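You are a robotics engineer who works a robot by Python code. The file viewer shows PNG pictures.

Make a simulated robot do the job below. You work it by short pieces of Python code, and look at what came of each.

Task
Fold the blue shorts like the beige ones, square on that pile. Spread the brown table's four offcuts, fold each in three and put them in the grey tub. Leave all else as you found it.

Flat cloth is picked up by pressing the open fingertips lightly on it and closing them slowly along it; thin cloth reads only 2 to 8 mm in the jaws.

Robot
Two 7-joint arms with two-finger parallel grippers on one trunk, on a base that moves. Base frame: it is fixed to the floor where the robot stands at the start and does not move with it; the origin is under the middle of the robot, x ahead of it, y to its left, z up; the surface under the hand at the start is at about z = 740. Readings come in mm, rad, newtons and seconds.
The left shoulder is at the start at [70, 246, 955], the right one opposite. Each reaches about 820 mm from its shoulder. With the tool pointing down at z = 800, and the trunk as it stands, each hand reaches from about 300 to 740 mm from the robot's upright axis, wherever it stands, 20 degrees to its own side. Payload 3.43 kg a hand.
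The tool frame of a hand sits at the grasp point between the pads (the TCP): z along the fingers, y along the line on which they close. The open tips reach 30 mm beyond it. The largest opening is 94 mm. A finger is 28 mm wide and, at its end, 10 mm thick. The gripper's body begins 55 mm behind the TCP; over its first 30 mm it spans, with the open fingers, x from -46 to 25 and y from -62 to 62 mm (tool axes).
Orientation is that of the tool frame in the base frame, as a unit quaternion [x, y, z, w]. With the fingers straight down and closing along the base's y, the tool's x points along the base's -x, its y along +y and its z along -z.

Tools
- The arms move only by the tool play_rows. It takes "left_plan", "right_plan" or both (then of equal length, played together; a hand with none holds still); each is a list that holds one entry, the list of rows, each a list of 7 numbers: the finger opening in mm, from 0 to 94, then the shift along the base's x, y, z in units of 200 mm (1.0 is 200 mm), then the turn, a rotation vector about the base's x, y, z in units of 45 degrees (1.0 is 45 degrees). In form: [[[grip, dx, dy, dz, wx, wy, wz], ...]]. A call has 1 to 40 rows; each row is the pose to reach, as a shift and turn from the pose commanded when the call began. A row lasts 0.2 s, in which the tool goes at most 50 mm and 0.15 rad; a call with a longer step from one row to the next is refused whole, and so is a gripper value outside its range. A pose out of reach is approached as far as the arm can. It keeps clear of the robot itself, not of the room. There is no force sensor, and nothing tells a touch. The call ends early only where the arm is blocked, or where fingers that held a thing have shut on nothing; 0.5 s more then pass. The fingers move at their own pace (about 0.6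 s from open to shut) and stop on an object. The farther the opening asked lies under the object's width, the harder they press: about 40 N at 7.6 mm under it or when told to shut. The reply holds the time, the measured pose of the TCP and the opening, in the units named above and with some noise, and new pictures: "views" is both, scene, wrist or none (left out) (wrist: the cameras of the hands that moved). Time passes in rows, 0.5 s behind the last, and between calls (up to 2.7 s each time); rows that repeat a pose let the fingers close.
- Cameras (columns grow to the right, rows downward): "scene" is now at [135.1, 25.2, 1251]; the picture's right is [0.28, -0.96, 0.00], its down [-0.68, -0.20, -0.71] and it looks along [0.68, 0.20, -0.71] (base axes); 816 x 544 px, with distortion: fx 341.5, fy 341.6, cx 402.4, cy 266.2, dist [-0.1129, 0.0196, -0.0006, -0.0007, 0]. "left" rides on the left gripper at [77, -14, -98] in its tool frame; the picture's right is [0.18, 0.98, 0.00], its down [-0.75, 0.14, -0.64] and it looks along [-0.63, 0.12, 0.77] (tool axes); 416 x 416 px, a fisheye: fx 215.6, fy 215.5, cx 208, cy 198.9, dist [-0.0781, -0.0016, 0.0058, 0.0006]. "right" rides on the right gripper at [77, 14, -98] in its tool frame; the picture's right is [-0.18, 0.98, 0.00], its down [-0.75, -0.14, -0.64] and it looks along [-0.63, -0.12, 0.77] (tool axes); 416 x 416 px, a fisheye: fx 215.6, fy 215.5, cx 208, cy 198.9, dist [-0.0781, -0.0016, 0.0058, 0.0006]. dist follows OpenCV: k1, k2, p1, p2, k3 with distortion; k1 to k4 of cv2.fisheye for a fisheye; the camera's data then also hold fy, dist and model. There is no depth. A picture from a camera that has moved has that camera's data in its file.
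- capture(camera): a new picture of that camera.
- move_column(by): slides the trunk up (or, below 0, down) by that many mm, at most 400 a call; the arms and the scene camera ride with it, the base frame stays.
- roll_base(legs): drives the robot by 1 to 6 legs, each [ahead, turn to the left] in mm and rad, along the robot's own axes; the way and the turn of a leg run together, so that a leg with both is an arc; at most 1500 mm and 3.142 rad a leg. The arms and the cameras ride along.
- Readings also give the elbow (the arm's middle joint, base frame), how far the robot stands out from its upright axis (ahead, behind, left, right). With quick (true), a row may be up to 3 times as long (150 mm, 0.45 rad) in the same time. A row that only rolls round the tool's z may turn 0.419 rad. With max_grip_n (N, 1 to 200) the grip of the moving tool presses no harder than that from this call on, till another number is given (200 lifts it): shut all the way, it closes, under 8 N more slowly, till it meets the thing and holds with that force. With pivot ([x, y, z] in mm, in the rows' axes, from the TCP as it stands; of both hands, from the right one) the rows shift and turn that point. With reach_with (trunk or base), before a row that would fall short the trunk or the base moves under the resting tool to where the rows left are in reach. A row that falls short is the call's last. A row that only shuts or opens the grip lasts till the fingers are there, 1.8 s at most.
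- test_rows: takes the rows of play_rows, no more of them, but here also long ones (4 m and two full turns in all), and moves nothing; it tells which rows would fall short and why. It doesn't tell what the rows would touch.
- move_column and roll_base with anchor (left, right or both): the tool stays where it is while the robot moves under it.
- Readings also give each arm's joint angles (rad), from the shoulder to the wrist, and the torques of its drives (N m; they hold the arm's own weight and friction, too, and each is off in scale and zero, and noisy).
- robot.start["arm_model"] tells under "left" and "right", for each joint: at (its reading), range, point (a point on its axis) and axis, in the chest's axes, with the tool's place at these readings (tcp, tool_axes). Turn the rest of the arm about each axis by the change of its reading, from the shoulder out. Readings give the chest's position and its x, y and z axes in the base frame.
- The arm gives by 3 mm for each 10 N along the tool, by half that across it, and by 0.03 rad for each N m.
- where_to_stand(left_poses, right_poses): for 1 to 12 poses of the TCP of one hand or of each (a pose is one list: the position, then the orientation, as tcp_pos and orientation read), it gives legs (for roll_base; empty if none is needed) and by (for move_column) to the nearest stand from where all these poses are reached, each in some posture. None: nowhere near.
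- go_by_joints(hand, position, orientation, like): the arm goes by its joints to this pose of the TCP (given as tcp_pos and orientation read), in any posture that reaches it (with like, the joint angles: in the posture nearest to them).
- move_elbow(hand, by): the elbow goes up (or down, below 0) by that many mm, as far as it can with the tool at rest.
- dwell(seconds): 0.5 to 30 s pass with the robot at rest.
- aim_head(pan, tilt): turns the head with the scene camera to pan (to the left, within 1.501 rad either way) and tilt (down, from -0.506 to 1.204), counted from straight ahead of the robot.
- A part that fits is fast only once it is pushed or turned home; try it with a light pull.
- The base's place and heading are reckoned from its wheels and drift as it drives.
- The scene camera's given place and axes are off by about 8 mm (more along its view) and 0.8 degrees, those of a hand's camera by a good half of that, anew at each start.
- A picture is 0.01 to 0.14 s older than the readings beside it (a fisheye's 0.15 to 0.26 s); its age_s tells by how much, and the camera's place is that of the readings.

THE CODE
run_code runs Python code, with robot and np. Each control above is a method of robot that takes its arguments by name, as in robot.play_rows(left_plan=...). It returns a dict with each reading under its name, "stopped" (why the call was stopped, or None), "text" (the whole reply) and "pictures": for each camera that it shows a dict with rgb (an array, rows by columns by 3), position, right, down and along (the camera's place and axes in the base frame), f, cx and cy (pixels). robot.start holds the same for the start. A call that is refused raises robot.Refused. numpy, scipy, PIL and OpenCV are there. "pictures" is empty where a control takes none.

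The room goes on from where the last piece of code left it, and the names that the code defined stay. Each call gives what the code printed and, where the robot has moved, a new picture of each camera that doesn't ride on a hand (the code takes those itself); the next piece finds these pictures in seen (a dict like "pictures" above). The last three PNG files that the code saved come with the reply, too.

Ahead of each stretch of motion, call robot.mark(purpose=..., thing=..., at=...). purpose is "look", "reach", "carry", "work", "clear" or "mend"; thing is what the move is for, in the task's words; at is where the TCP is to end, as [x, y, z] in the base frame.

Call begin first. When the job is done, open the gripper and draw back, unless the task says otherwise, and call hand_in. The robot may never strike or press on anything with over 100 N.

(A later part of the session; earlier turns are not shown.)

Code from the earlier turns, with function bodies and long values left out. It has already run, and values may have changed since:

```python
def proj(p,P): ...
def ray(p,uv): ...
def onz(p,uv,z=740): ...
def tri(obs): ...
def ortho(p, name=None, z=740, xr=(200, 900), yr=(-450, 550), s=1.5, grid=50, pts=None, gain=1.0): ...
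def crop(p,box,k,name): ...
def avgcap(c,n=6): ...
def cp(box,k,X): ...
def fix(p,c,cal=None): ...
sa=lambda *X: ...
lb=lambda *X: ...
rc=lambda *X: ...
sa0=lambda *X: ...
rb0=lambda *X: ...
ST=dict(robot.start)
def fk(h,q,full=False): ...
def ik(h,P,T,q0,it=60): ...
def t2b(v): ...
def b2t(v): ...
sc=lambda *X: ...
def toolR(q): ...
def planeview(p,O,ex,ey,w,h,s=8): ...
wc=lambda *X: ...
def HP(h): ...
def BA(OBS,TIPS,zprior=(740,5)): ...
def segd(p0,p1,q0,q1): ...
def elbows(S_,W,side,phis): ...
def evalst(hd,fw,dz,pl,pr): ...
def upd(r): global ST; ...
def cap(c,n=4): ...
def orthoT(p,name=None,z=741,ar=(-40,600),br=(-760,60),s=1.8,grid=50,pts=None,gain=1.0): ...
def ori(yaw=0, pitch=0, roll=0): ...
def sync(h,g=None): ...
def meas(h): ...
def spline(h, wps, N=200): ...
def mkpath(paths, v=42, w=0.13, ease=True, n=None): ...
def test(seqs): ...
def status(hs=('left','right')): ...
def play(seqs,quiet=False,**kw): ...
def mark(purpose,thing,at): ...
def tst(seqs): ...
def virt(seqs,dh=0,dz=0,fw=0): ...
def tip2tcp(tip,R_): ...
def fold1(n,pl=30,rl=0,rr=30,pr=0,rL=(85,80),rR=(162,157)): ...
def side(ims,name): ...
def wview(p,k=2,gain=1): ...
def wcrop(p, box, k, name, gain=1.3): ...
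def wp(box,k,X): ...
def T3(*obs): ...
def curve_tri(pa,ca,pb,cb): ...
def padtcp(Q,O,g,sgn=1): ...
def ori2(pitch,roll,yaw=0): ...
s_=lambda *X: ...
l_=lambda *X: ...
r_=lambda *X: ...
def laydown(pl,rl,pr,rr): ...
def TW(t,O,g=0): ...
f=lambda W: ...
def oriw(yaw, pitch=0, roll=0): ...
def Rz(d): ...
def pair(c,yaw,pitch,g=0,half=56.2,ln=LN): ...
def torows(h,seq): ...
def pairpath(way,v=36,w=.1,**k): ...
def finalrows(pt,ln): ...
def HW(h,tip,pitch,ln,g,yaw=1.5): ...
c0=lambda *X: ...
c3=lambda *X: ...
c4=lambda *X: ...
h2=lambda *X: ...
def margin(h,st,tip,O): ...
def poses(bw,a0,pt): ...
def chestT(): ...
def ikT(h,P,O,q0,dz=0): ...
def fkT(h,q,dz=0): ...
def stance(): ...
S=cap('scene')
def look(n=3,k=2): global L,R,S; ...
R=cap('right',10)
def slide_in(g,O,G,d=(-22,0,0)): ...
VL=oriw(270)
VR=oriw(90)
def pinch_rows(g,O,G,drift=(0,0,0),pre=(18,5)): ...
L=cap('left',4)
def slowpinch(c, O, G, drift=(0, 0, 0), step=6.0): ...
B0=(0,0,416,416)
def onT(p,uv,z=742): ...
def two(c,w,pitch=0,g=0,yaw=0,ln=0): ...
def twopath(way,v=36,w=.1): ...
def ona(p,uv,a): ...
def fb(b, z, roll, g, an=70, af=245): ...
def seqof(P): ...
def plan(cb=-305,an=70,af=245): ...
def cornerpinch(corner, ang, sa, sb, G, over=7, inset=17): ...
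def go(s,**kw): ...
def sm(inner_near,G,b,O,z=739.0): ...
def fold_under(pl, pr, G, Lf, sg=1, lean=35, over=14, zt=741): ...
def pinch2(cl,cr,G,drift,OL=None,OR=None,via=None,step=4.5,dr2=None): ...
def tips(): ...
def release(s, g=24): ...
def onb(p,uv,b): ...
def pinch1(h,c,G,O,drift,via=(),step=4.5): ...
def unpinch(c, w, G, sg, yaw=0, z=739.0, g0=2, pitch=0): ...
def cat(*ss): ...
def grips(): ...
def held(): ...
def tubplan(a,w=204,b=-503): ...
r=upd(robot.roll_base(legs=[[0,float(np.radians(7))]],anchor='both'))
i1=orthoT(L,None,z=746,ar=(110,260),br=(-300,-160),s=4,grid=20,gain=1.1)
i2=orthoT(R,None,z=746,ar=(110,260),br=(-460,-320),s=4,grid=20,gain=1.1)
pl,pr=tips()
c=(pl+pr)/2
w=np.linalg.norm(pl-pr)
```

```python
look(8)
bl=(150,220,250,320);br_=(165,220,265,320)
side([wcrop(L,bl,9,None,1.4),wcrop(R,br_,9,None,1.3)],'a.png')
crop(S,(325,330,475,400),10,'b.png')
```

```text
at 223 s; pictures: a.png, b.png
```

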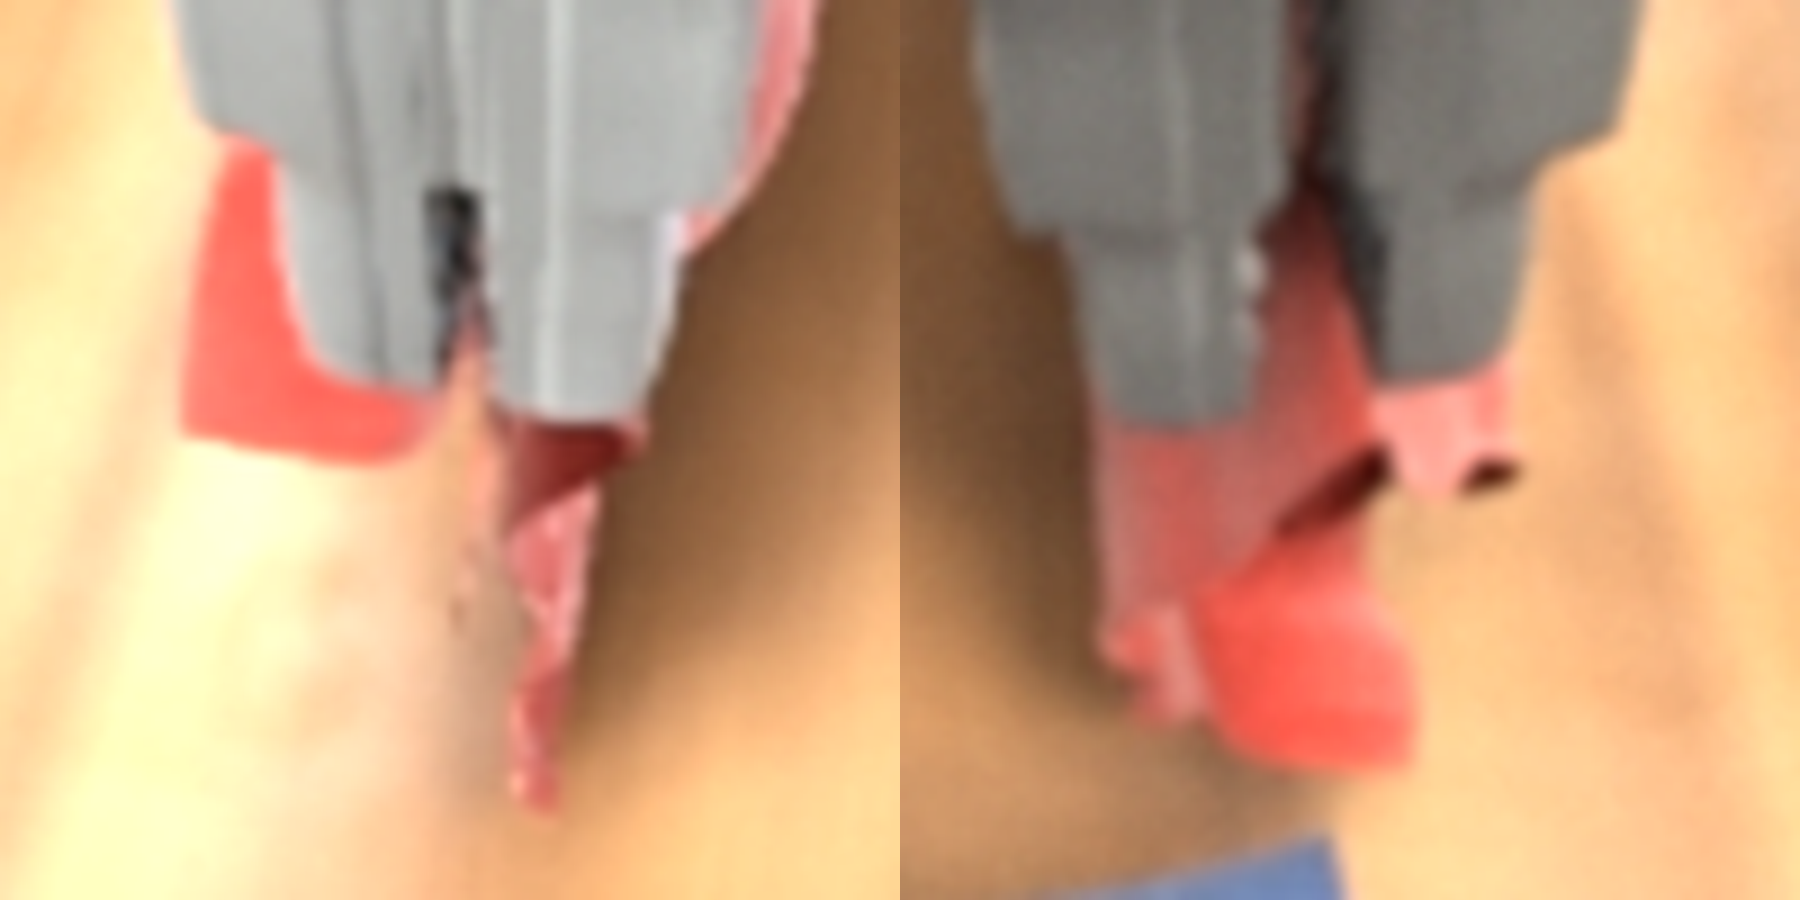

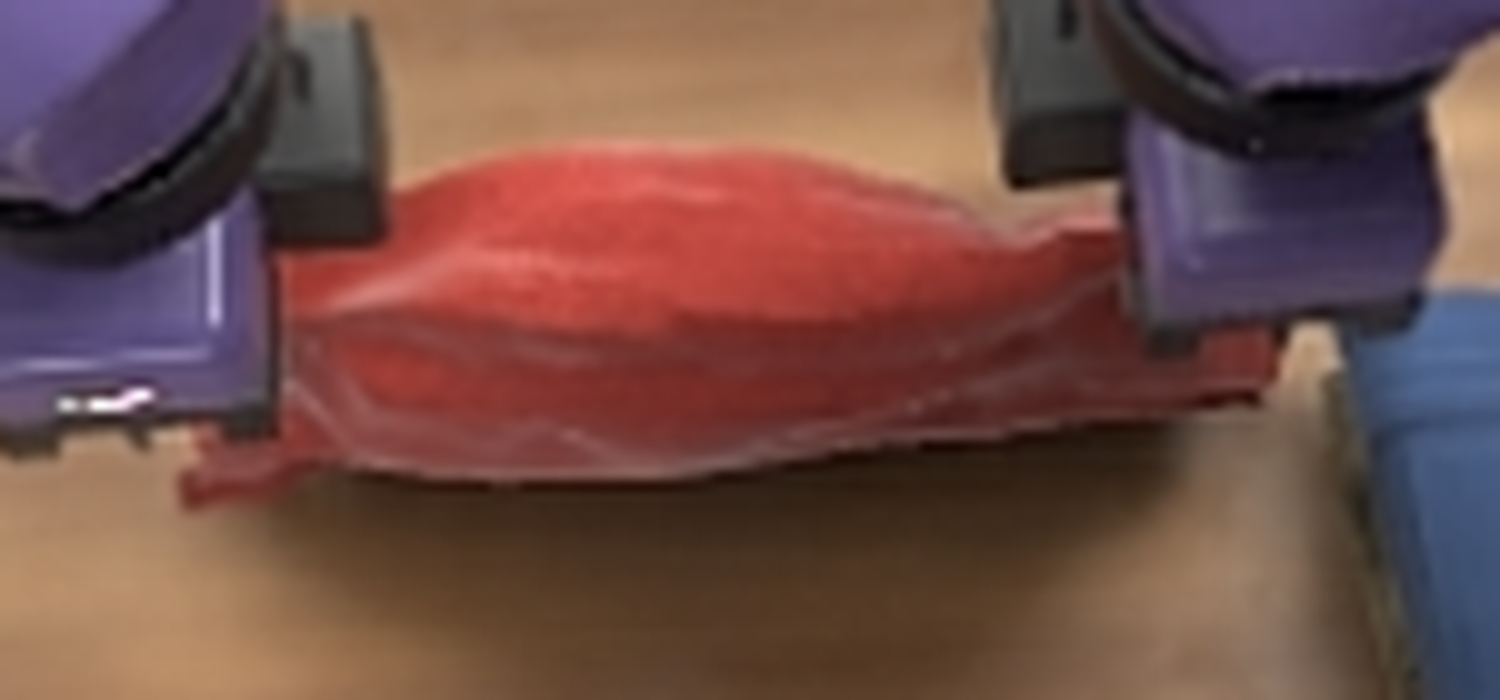

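```python
tb=-490
way=[([228,-345,900],w,4),([262,-410,1040],w,16),([292,-465,1165],w,30),([350,tb,1218],w,36),([440,tb,1212],w,34),([520,tb,1185],w,28),([540,tb,1166],w,25)]
s=twopath(way,v=42)
print(len(s['left']),tst(s))
s2=cat(twopath(way,v=150,w=.4),seqof([two([530,tb,1146],w,22),two([495,tb,1115],w,12),two([456,tb,1079],w,3),two([475,tb,1068],w,0),two([492,tb,1055],w,0),two([492,tb,1055],w,0,46),two([485,tb,1100],w,4,46)]))
print(len(s2['left']),tst(s2))
```

```text
17 every row is in reach
13 every row is in reach
at 223 s; pictures: scene
```

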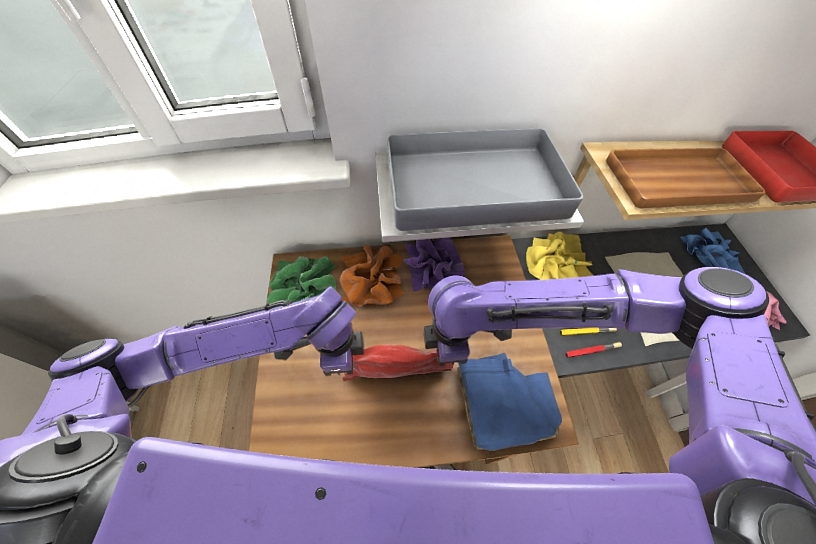

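```python
mark('carry','red offcut',[492,tb+w/2,1086])
go(s);look()
```

```text
["left joints allow a turn about the tool's z of: [4.887, -1.396]", "right joints allow a turn about the tool's z of: [3.84, -2.269]"]
left at [ 526.3 -389.7 1193.6] err [-1.1 -0.3  0.4] rot err [-0.2 -0.4  0.2] grip 2.2 elbow [ 232. -152. 1260.] q [1.651, -0.042, 1.993, 0.754, 0.302, 2.0, 1.77]
right at [ 527.1 -590.4 1193.7] err [-0.2  0.1  0.5] rot err [-0.  -0.4  0.1] grip 1.9 elbow [ 134. -680. 1279.] q [1.754, 0.389, 1.696, 0.908, -1.196, -1.695, -0.696]
at 228 s; pictures: scene, a.png
```

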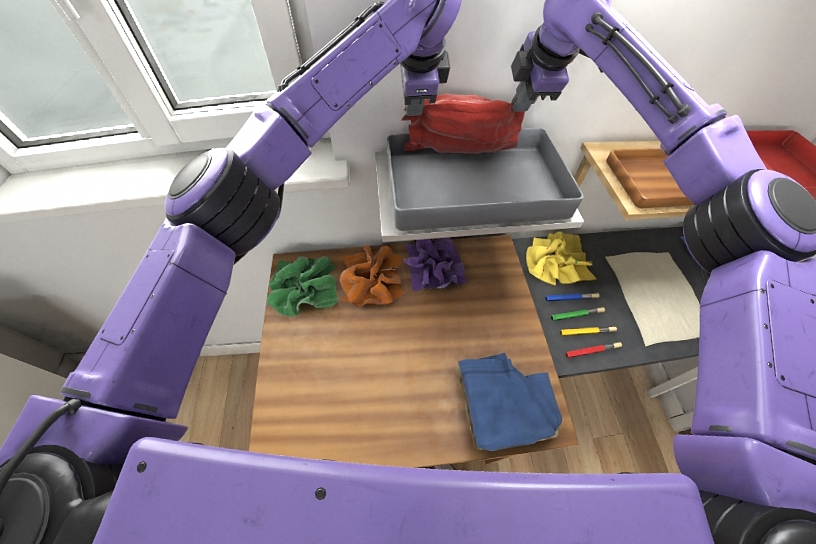

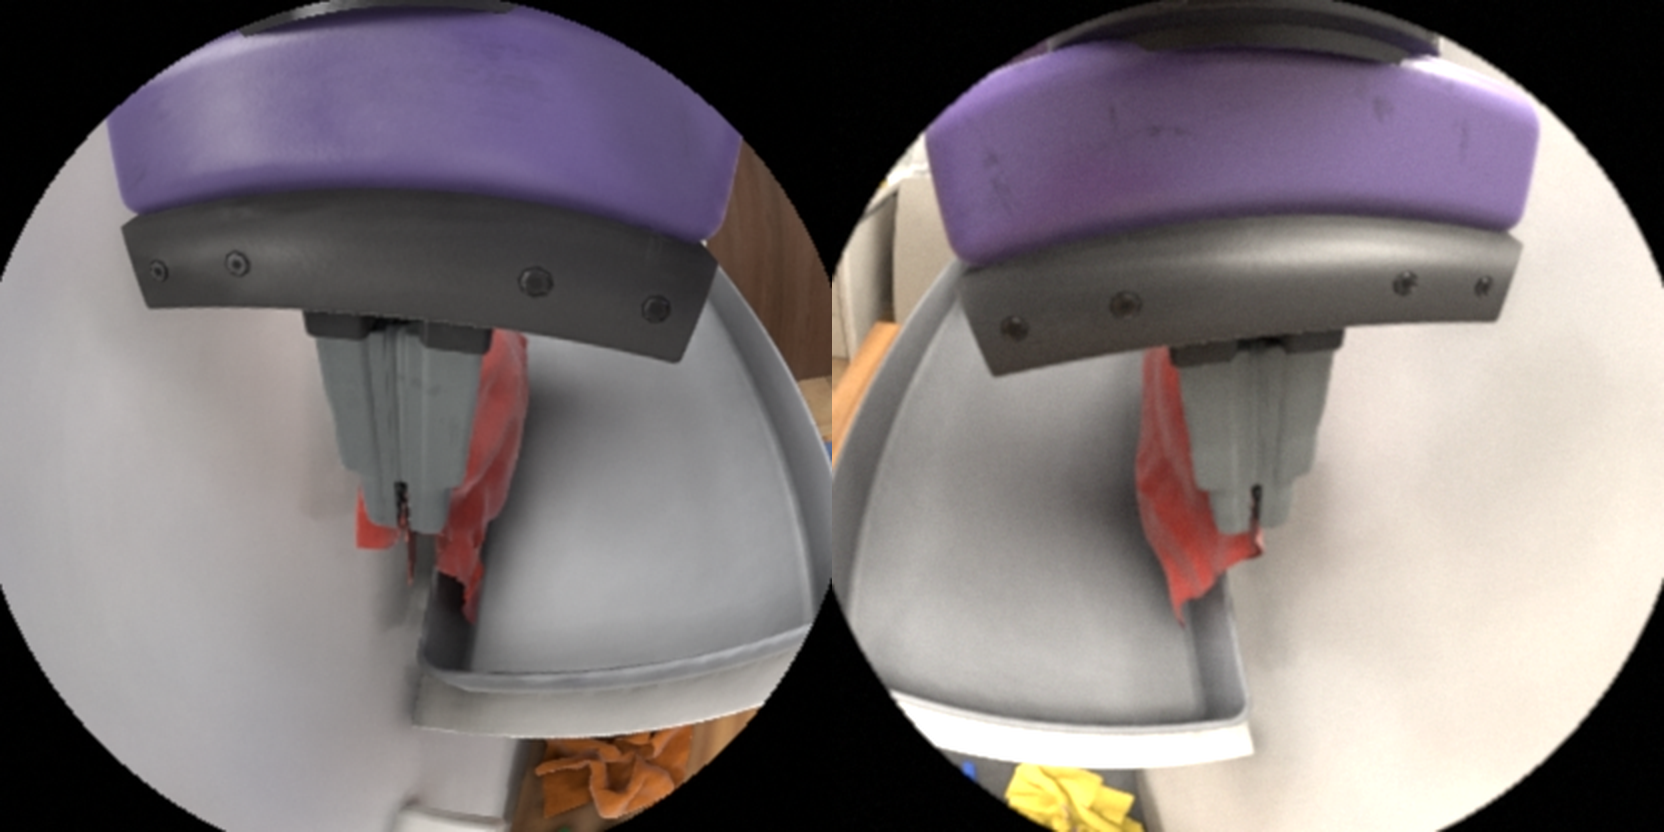

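```python
look(8)
bl=(160,215,260,325);br_=(140,215,240,325)
side([wcrop(L,bl,9,None,1.5),wcrop(R,br_,9,None,1.3)],'a.png')
crop(S,(390,60,560,180),9,'b.png')
```

```text
at 228 s; pictures: a.png, b.png
```

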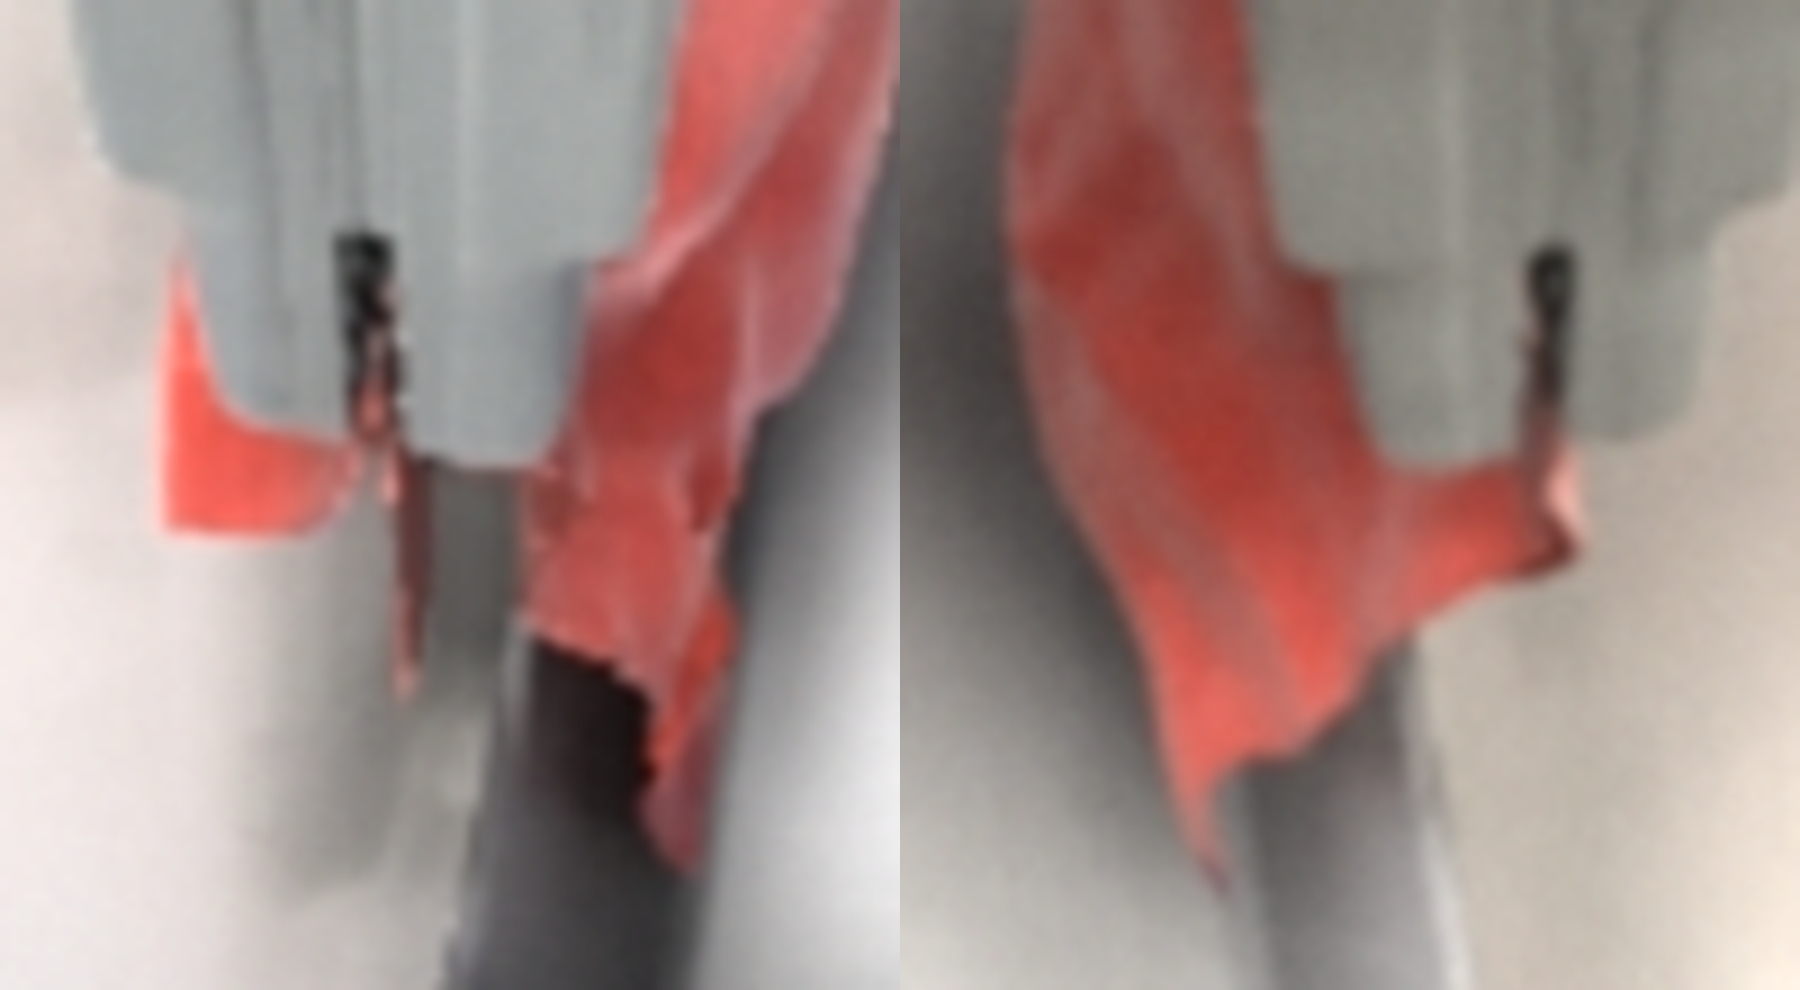

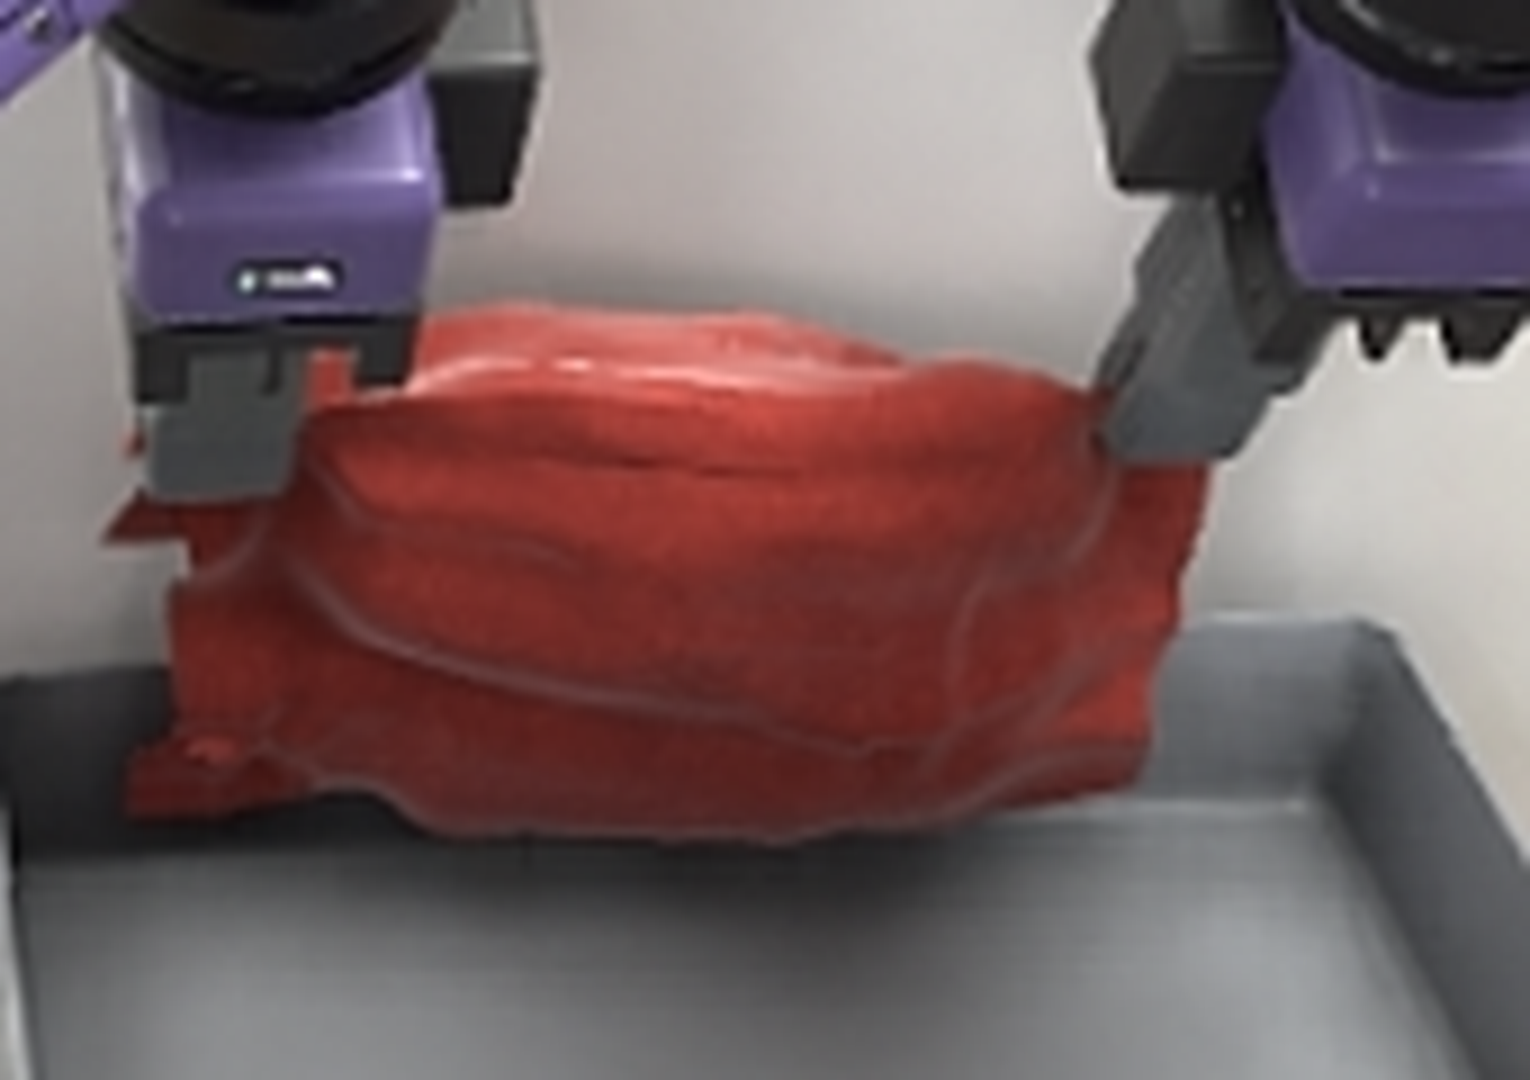

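```python
bx=(390,60,560,180)
print('BL',T3((S,cp(bx,9,(130,815))),(L,wp(bl,9,(692,875)))))
print('BR',T3((S,cp(bx,9,(1138,785))),(R,wp(br_,9,(322,892)))))
print('R kink',T3((S,cp(bx,9,(1178,610))),(R,wp(br_,9,(400,750)))),T3((S,cp(bx,9,(1178,610))),(R,wp(br_,9,(520,620)))))
print('R top',T3((S,cp(bx,9,(1208,475))),(R,wp(br_,9,(680,552)))))
print('A corner',T3((S,cp(bx,9,(105,540))),(L,wp(bl,9,(403,700)))))
print('L far flap',T3((S,cp(bx,9,(128,452))),(L,wp(bl,9,(168,530)))))
print('L kink',T3((S,cp(bx,9,(175,590))),(L,wp(bl,9,(527,628)))))
for X in [(450,832),(780,840),(950,822)]: print(ona(S,cp(bx,9,X),530),ona(S,cp(bx,9,X),545))
```

```text
BL (array([ 544.5, -373. , 1074.7]), [0.3, 0.3])
BR (array([ 544.1, -609.8, 1070.3]), [1.6, 1.6])
R kink (array([ 538.6, -606.9, 1118.9]), [1.4, 1.4]) (array([ 542.7, -601.9, 1124.3]), [6.9, 6.9])
R top (array([ 547.1, -605.2, 1151.6]), [3.4, 3.4])
A corner (array([ 545.2, -367.5, 1144.1]), [1.0, 1.0])
L far flap (array([ 562.2, -375.4, 1155.1]), [0.8, 0.8])
L kink (array([ 542.6, -380.9, 1131.9]), [2.4, 2.4])
[ 530.  -444.1 1075.9] [ 545.  -447.5 1064.3]
[ 530.  -521.3 1068.8] [ 545.  -526.7 1057. ]
[ 530.  -561.  1071.6] [ 545.  -567.5 1059.9]
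at 228 s; pictures: none, as the robot has not moved
```

```python
tb=-494
go(twopath([([534,tb,1148],w,23),([516,tb,1134],w,18),([486,tb,1106],w,10),([456,tb,1080],w,4)],v=22,w=.1));look()
i1=orthoT(L,None,z=1055,ar=(400,570),br=(-480,-340),s=5,grid=20,gain=1.2)
i2=orthoT(R,None,z=1055,ar=(400,570),br=(-660,-520),s=5,grid=20,gain=1.1);side([i1,i2],'c.png')
crop(S,(390,100,570,230),8,'b.png')
```

```text
["left joints allow a turn about the tool's z of: [4.887, -1.745]", "right joints allow a turn about the tool's z of: [4.363, -2.618]"]
left at [ 453.8 -394.2 1109.9] err [-0.1 -0.7 -0. ] rot err [0.1 0.  0.2] grip 2.2 elbow [ 239. -138. 1222.] q [1.525, 0.016, 1.944, 0.89, 0.428, 2.246, 1.745]
right at [ 454.  -594.9 1109.3] err [ 0.1 -0.4 -0.6] rot err [0.1 0.  0. ] grip 1.9 elbow [ 126. -703. 1256.] q [1.682, 0.478, 1.606, 1.051, -0.892, -1.997, -0.497]
at 229 s; pictures: scene, a.png, c.png, b.png
```

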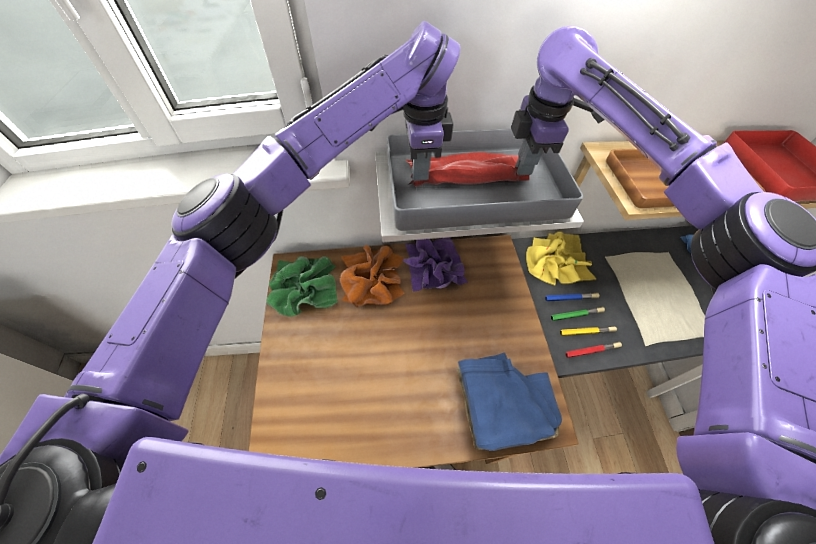

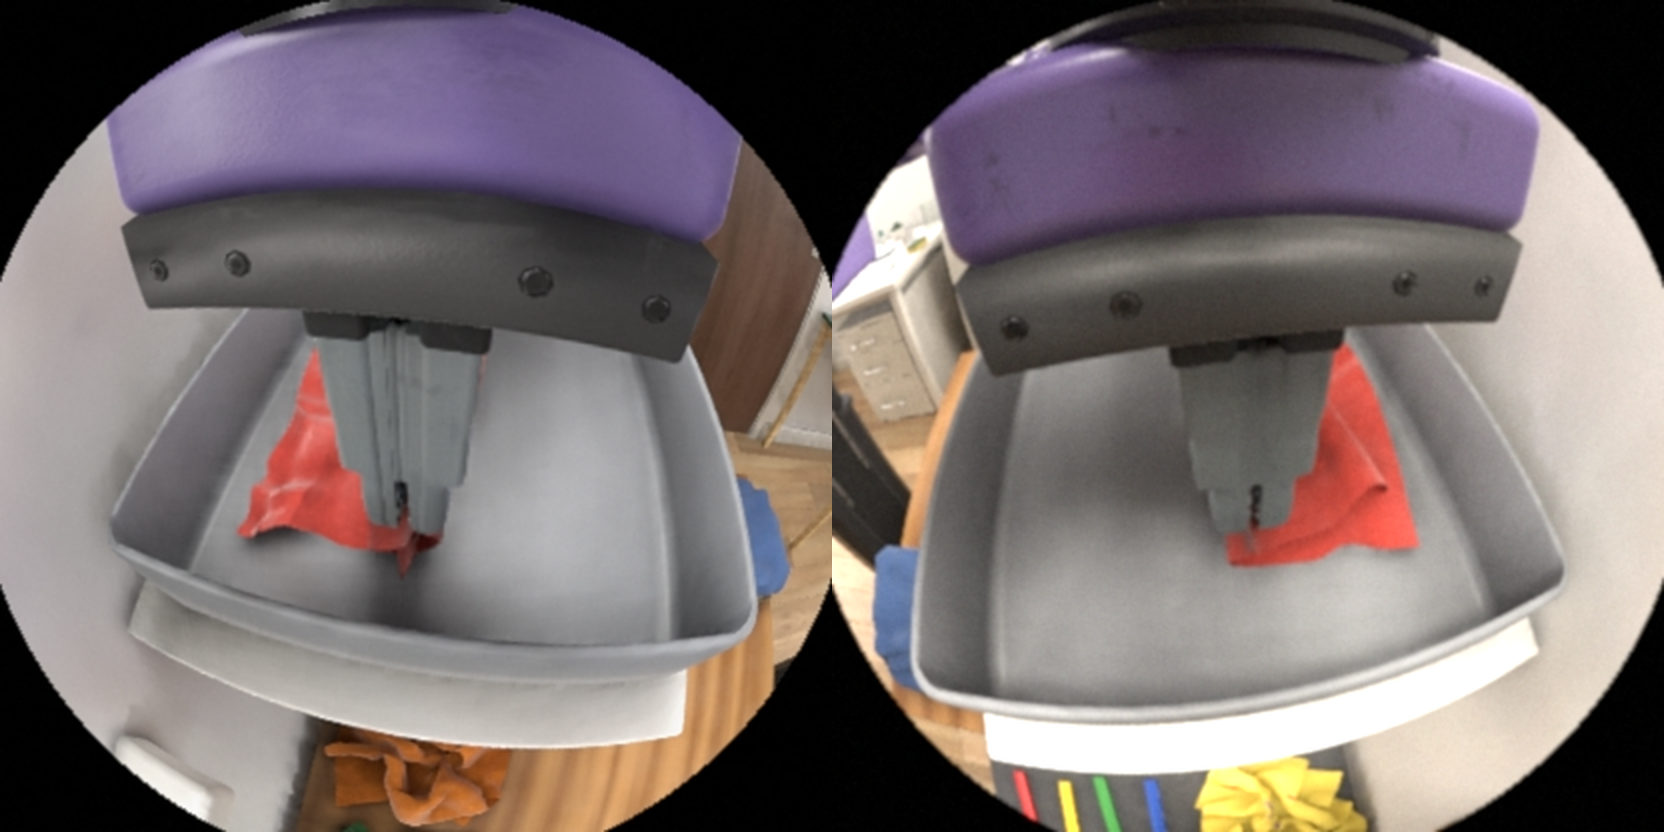

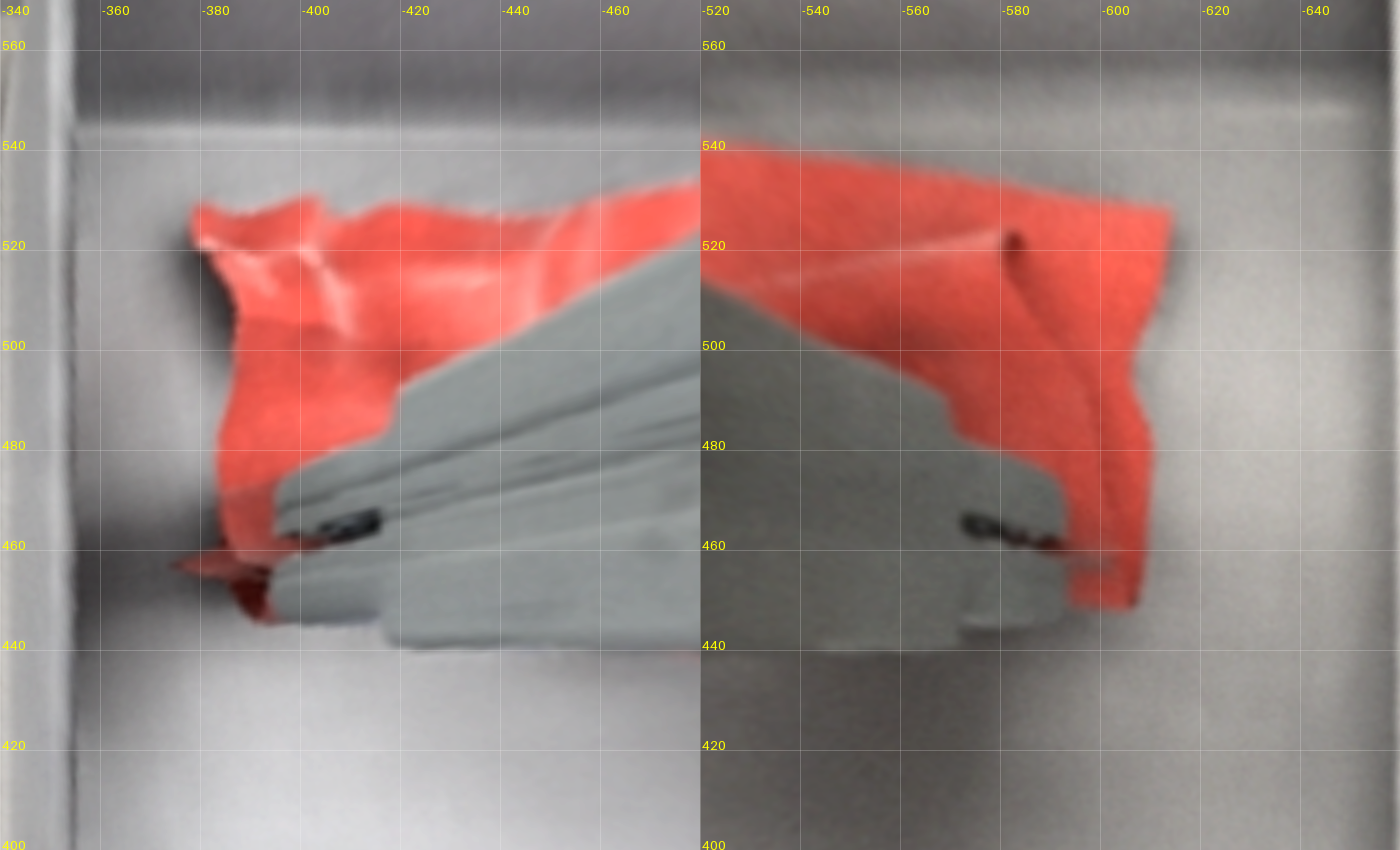

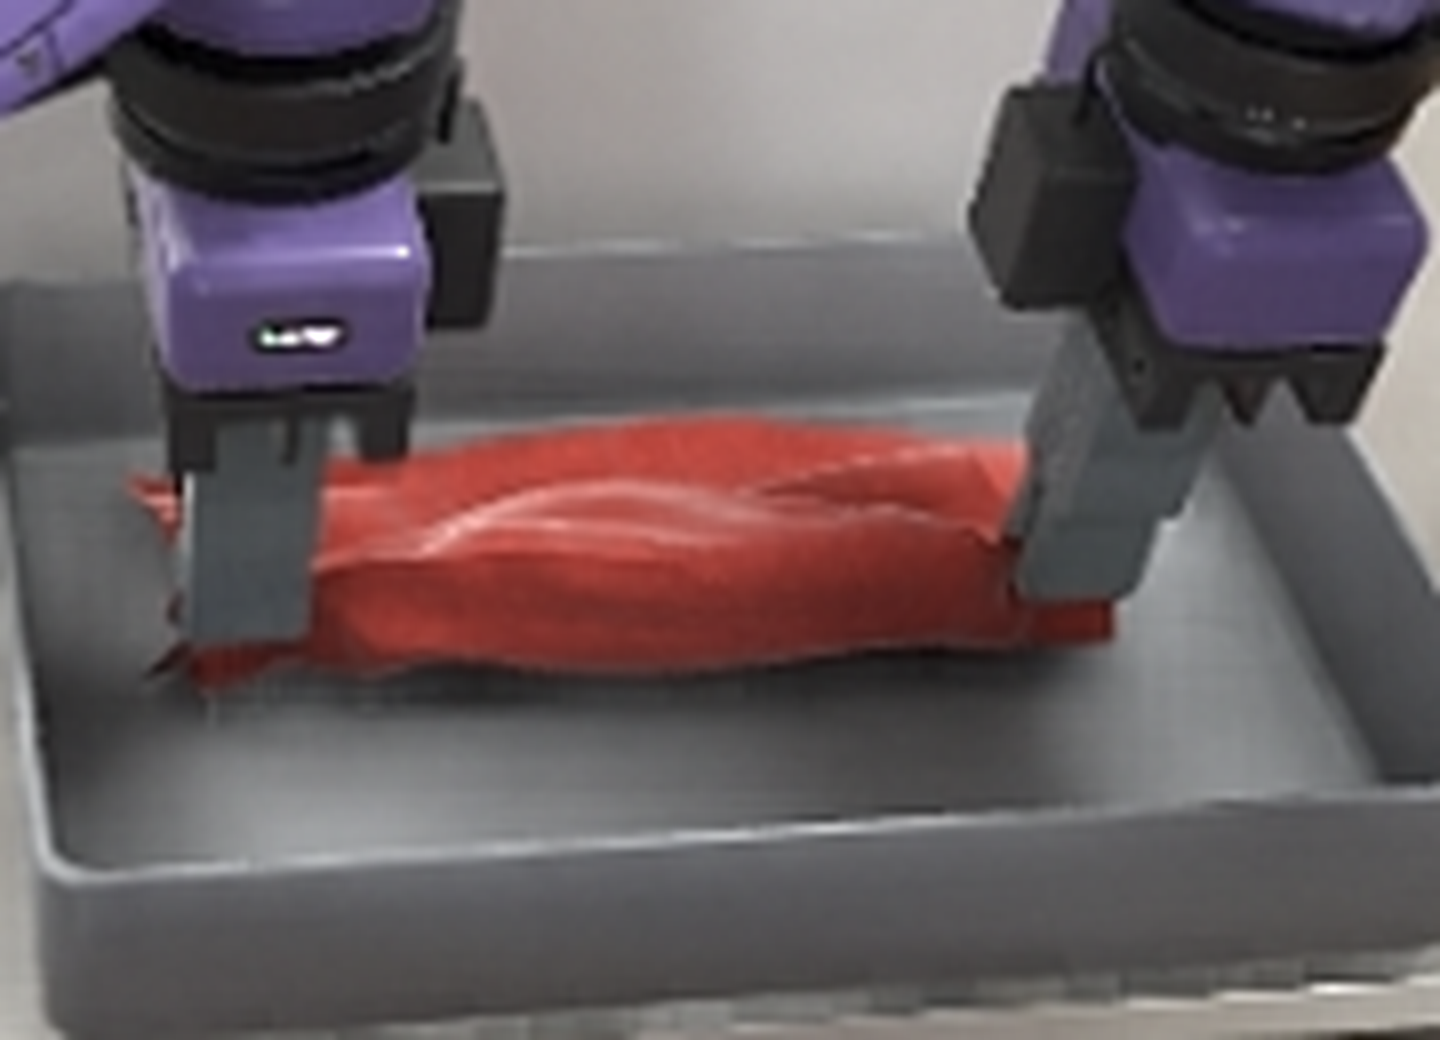

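```python
bx=(390,100,570,230)
print('R fold end',T3((S,cp(bx,8,(965,452))),(R,wp(B0,2,(1384-832,487)))))
print('R near corner',T3((S,cp(bx,8,(1115,638))),(R,wp(B0,2,(1229-832,565)))))
print('L corner',T3((S,cp(bx,8,(128,485))),(L,wp(B0,2,(238,530)))))
print('A corner',T3((S,cp(bx,8,(143,685))),(L,wp(B0,2,(402,578)))))
for z in (1050,1055,1060,1065):
    print(z,onT(S,cp(bx,8,(730,414)),z),onT(S,cp(bx,8,(900,440)),z),'|',onT(R,wp(B0,2,(1345-832,345)),z),onT(R,wp(B0,2,(1385-832,420)),z))
side([wcrop(L,(110,190,240,300),7,None,1.4),wcrop(R,(180,160,310,300),7,None,1.3)],'a.png')
```

```text
R fold end (array([ 514.2, -590. , 1068.9]), [0.3, 0.3])
R near corner (array([ 447.4, -610.3, 1064. ]), [0.5, 0.5])
L corner (array([ 519. , -374.3, 1069.7]), [0.2, 0.2])
A corner (array([ 455.5, -371.8, 1061. ]), [0.5, 0.5])
1050 [ 558.6 -541.6 1050. ] [ 544.2 -585.2 1050. ] | [ 542.2 -474.8 1050. ] [ 542.4 -538.9 1050. ]
1055 [ 552.2 -539.2 1055. ] [ 538.  -582.4 1055. ] | [ 538.6 -481.1 1055. ] [ 538.9 -543.1 1055. ]
1060 [ 545.8 -536.8 1060. ] [ 531.7 -579.5 1060. ] | [ 535.1 -487.4 1060. ] [ 535.4 -547.3 1060. ]
1065 [ 539.4 -534.4 1065. ] [ 525.5 -576.6 1065. ] | [ 531.5 -493.6 1065. ] [ 531.8 -551.5 1065. ]
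at 229 s; pictures: a.png
```

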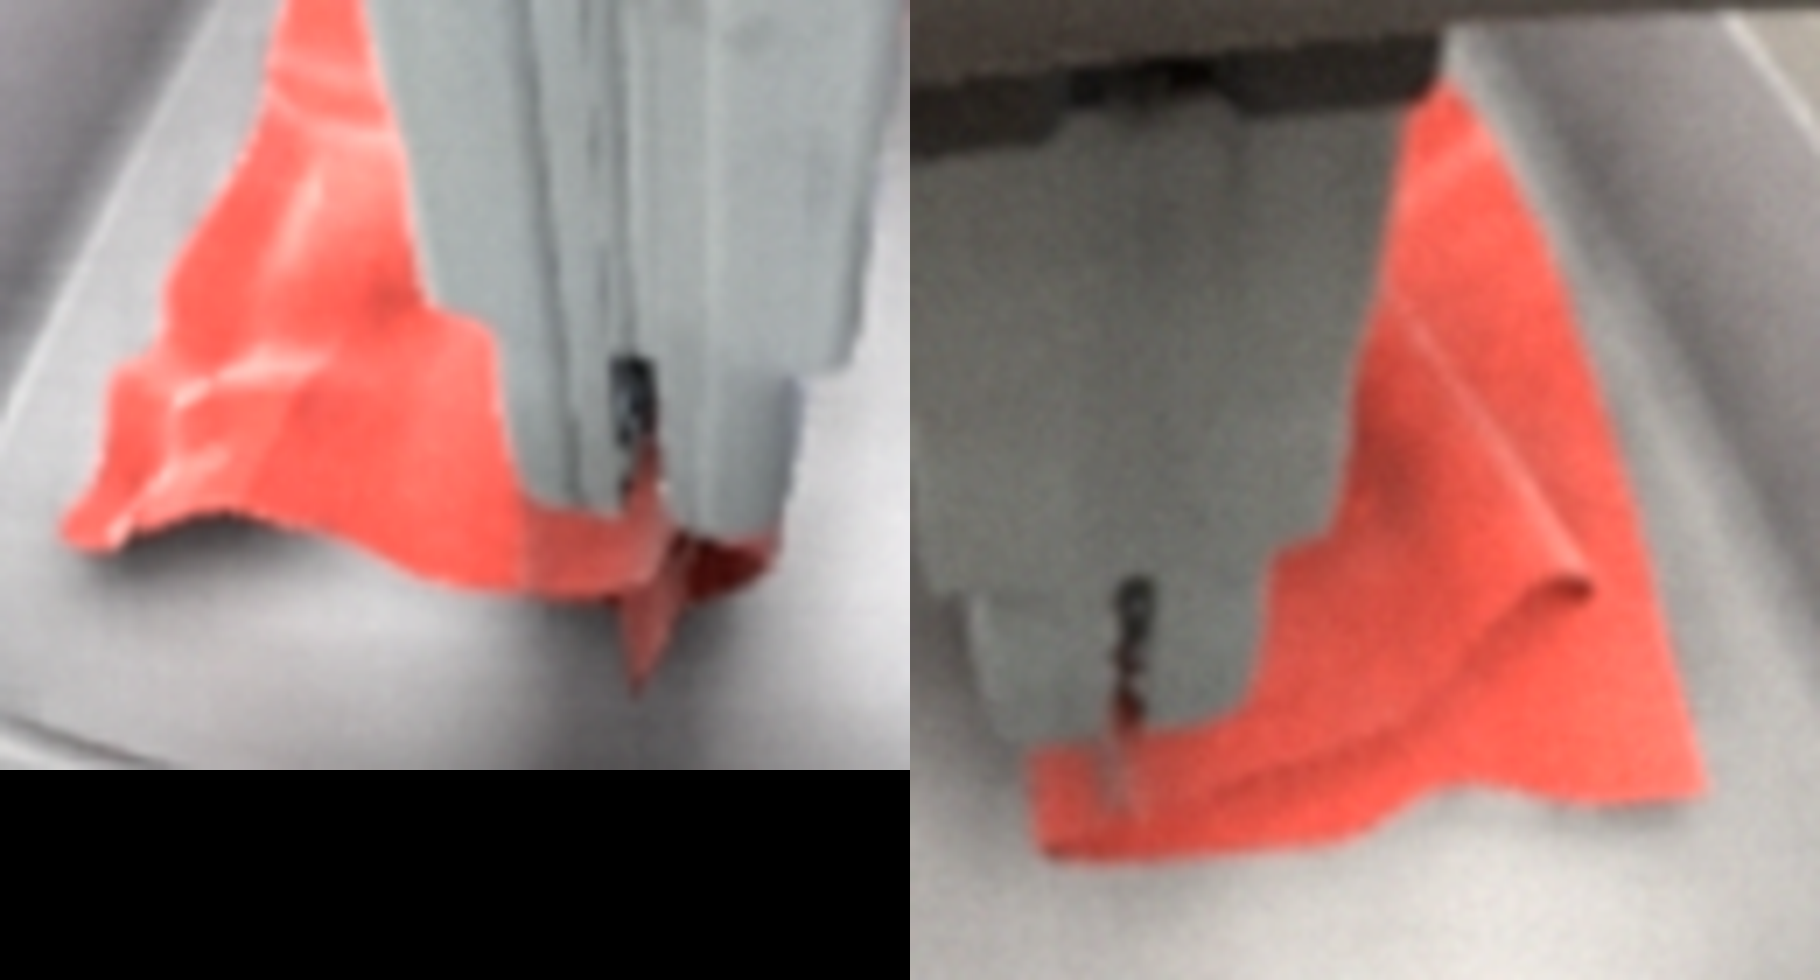

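```python
go(seqof([two([460,tb,1070],w,1.5),two([462,tb,1061],w,0),two([462,tb,1056],w,0)]))
```

```text
["left joints allow a turn about the tool's z of: [4.887, -1.571]", "right joints allow a turn about the tool's z of: [4.189, -2.618]"]
left at [ 459.8 -393.3 1088.9] err [-2.2  0.2  2.9] rot err [-0.4 -0.4  0.1] grip 2.2 elbow [ 234. -153. 1218.] q [1.508, -0.04, 1.95, 0.745, 0.457, 2.213, 1.688]
right at [ 460.9 -592.8 1093.3] err [-1.1  1.8  7.3] rot err [-0.  -0.5  0.1] grip 1.9 elbow [ 138. -679. 1251.] q [1.663, 0.387, 1.581, 0.895, -0.859, -2.03, -0.548]
at 230 s; pictures: scene
```

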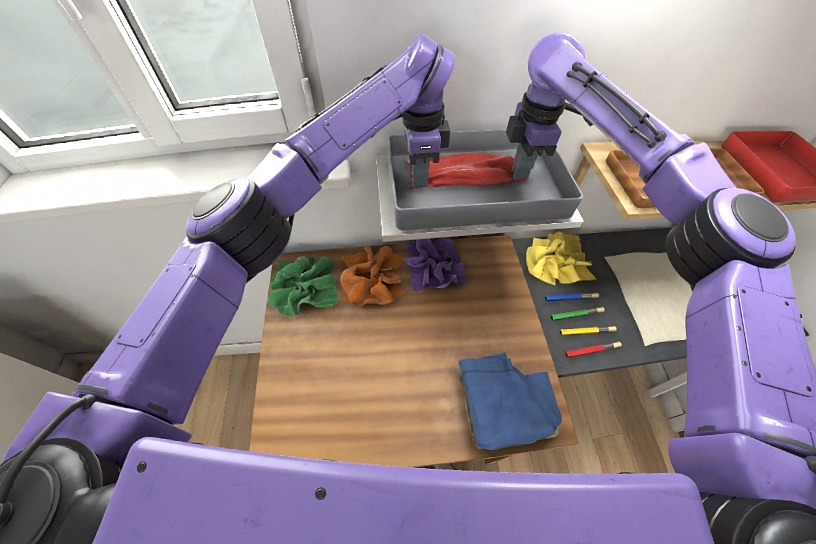

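```python
bl_=tb+w/2;br2=tb-w/2
l=[TW([462,bl_,1056.8],VL,0)];r=[TW([462,br2,1061.2],VR,0)]
for gl,gr in zip([13,20,27,34,41,47,47],[13,13,16,19,22,25,25]):
    l.append(TW([462+(gl-2)/2,bl_,1056.8],VL,gl));r.append(TW([462+(gr-2)/2,br2,1060.6],VR,gr))
go({'left':l,'right':r});look()
crop(S,(390,100,570,230),8,'b.png')
```

```text
["left joints allow a turn about the tool's z of: [4.538, -1.571]", "right joints allow a turn about the tool's z of: [3.84, -2.443]"]
left at [ 484.3 -393.8 1087.2] err [-0.2 -0.4  0.4] rot err [-0.2  0.1  0.1] grip 47.0 elbow [ 219. -193. 1237.] q [1.573, -0.187, 1.958, 0.408, 0.48, 2.135, 1.566]
right at [ 473.5 -595.1 1090.9] err [ 0.  -0.6  0.3] rot err [ 0.   0.2 -0.2] grip 24.8 elbow [ 146. -661. 1251.] q [1.662, 0.318, 1.578, 0.764, -0.852, -2.04, -0.597]
at 232 s; pictures: scene, a.png, b.png
```

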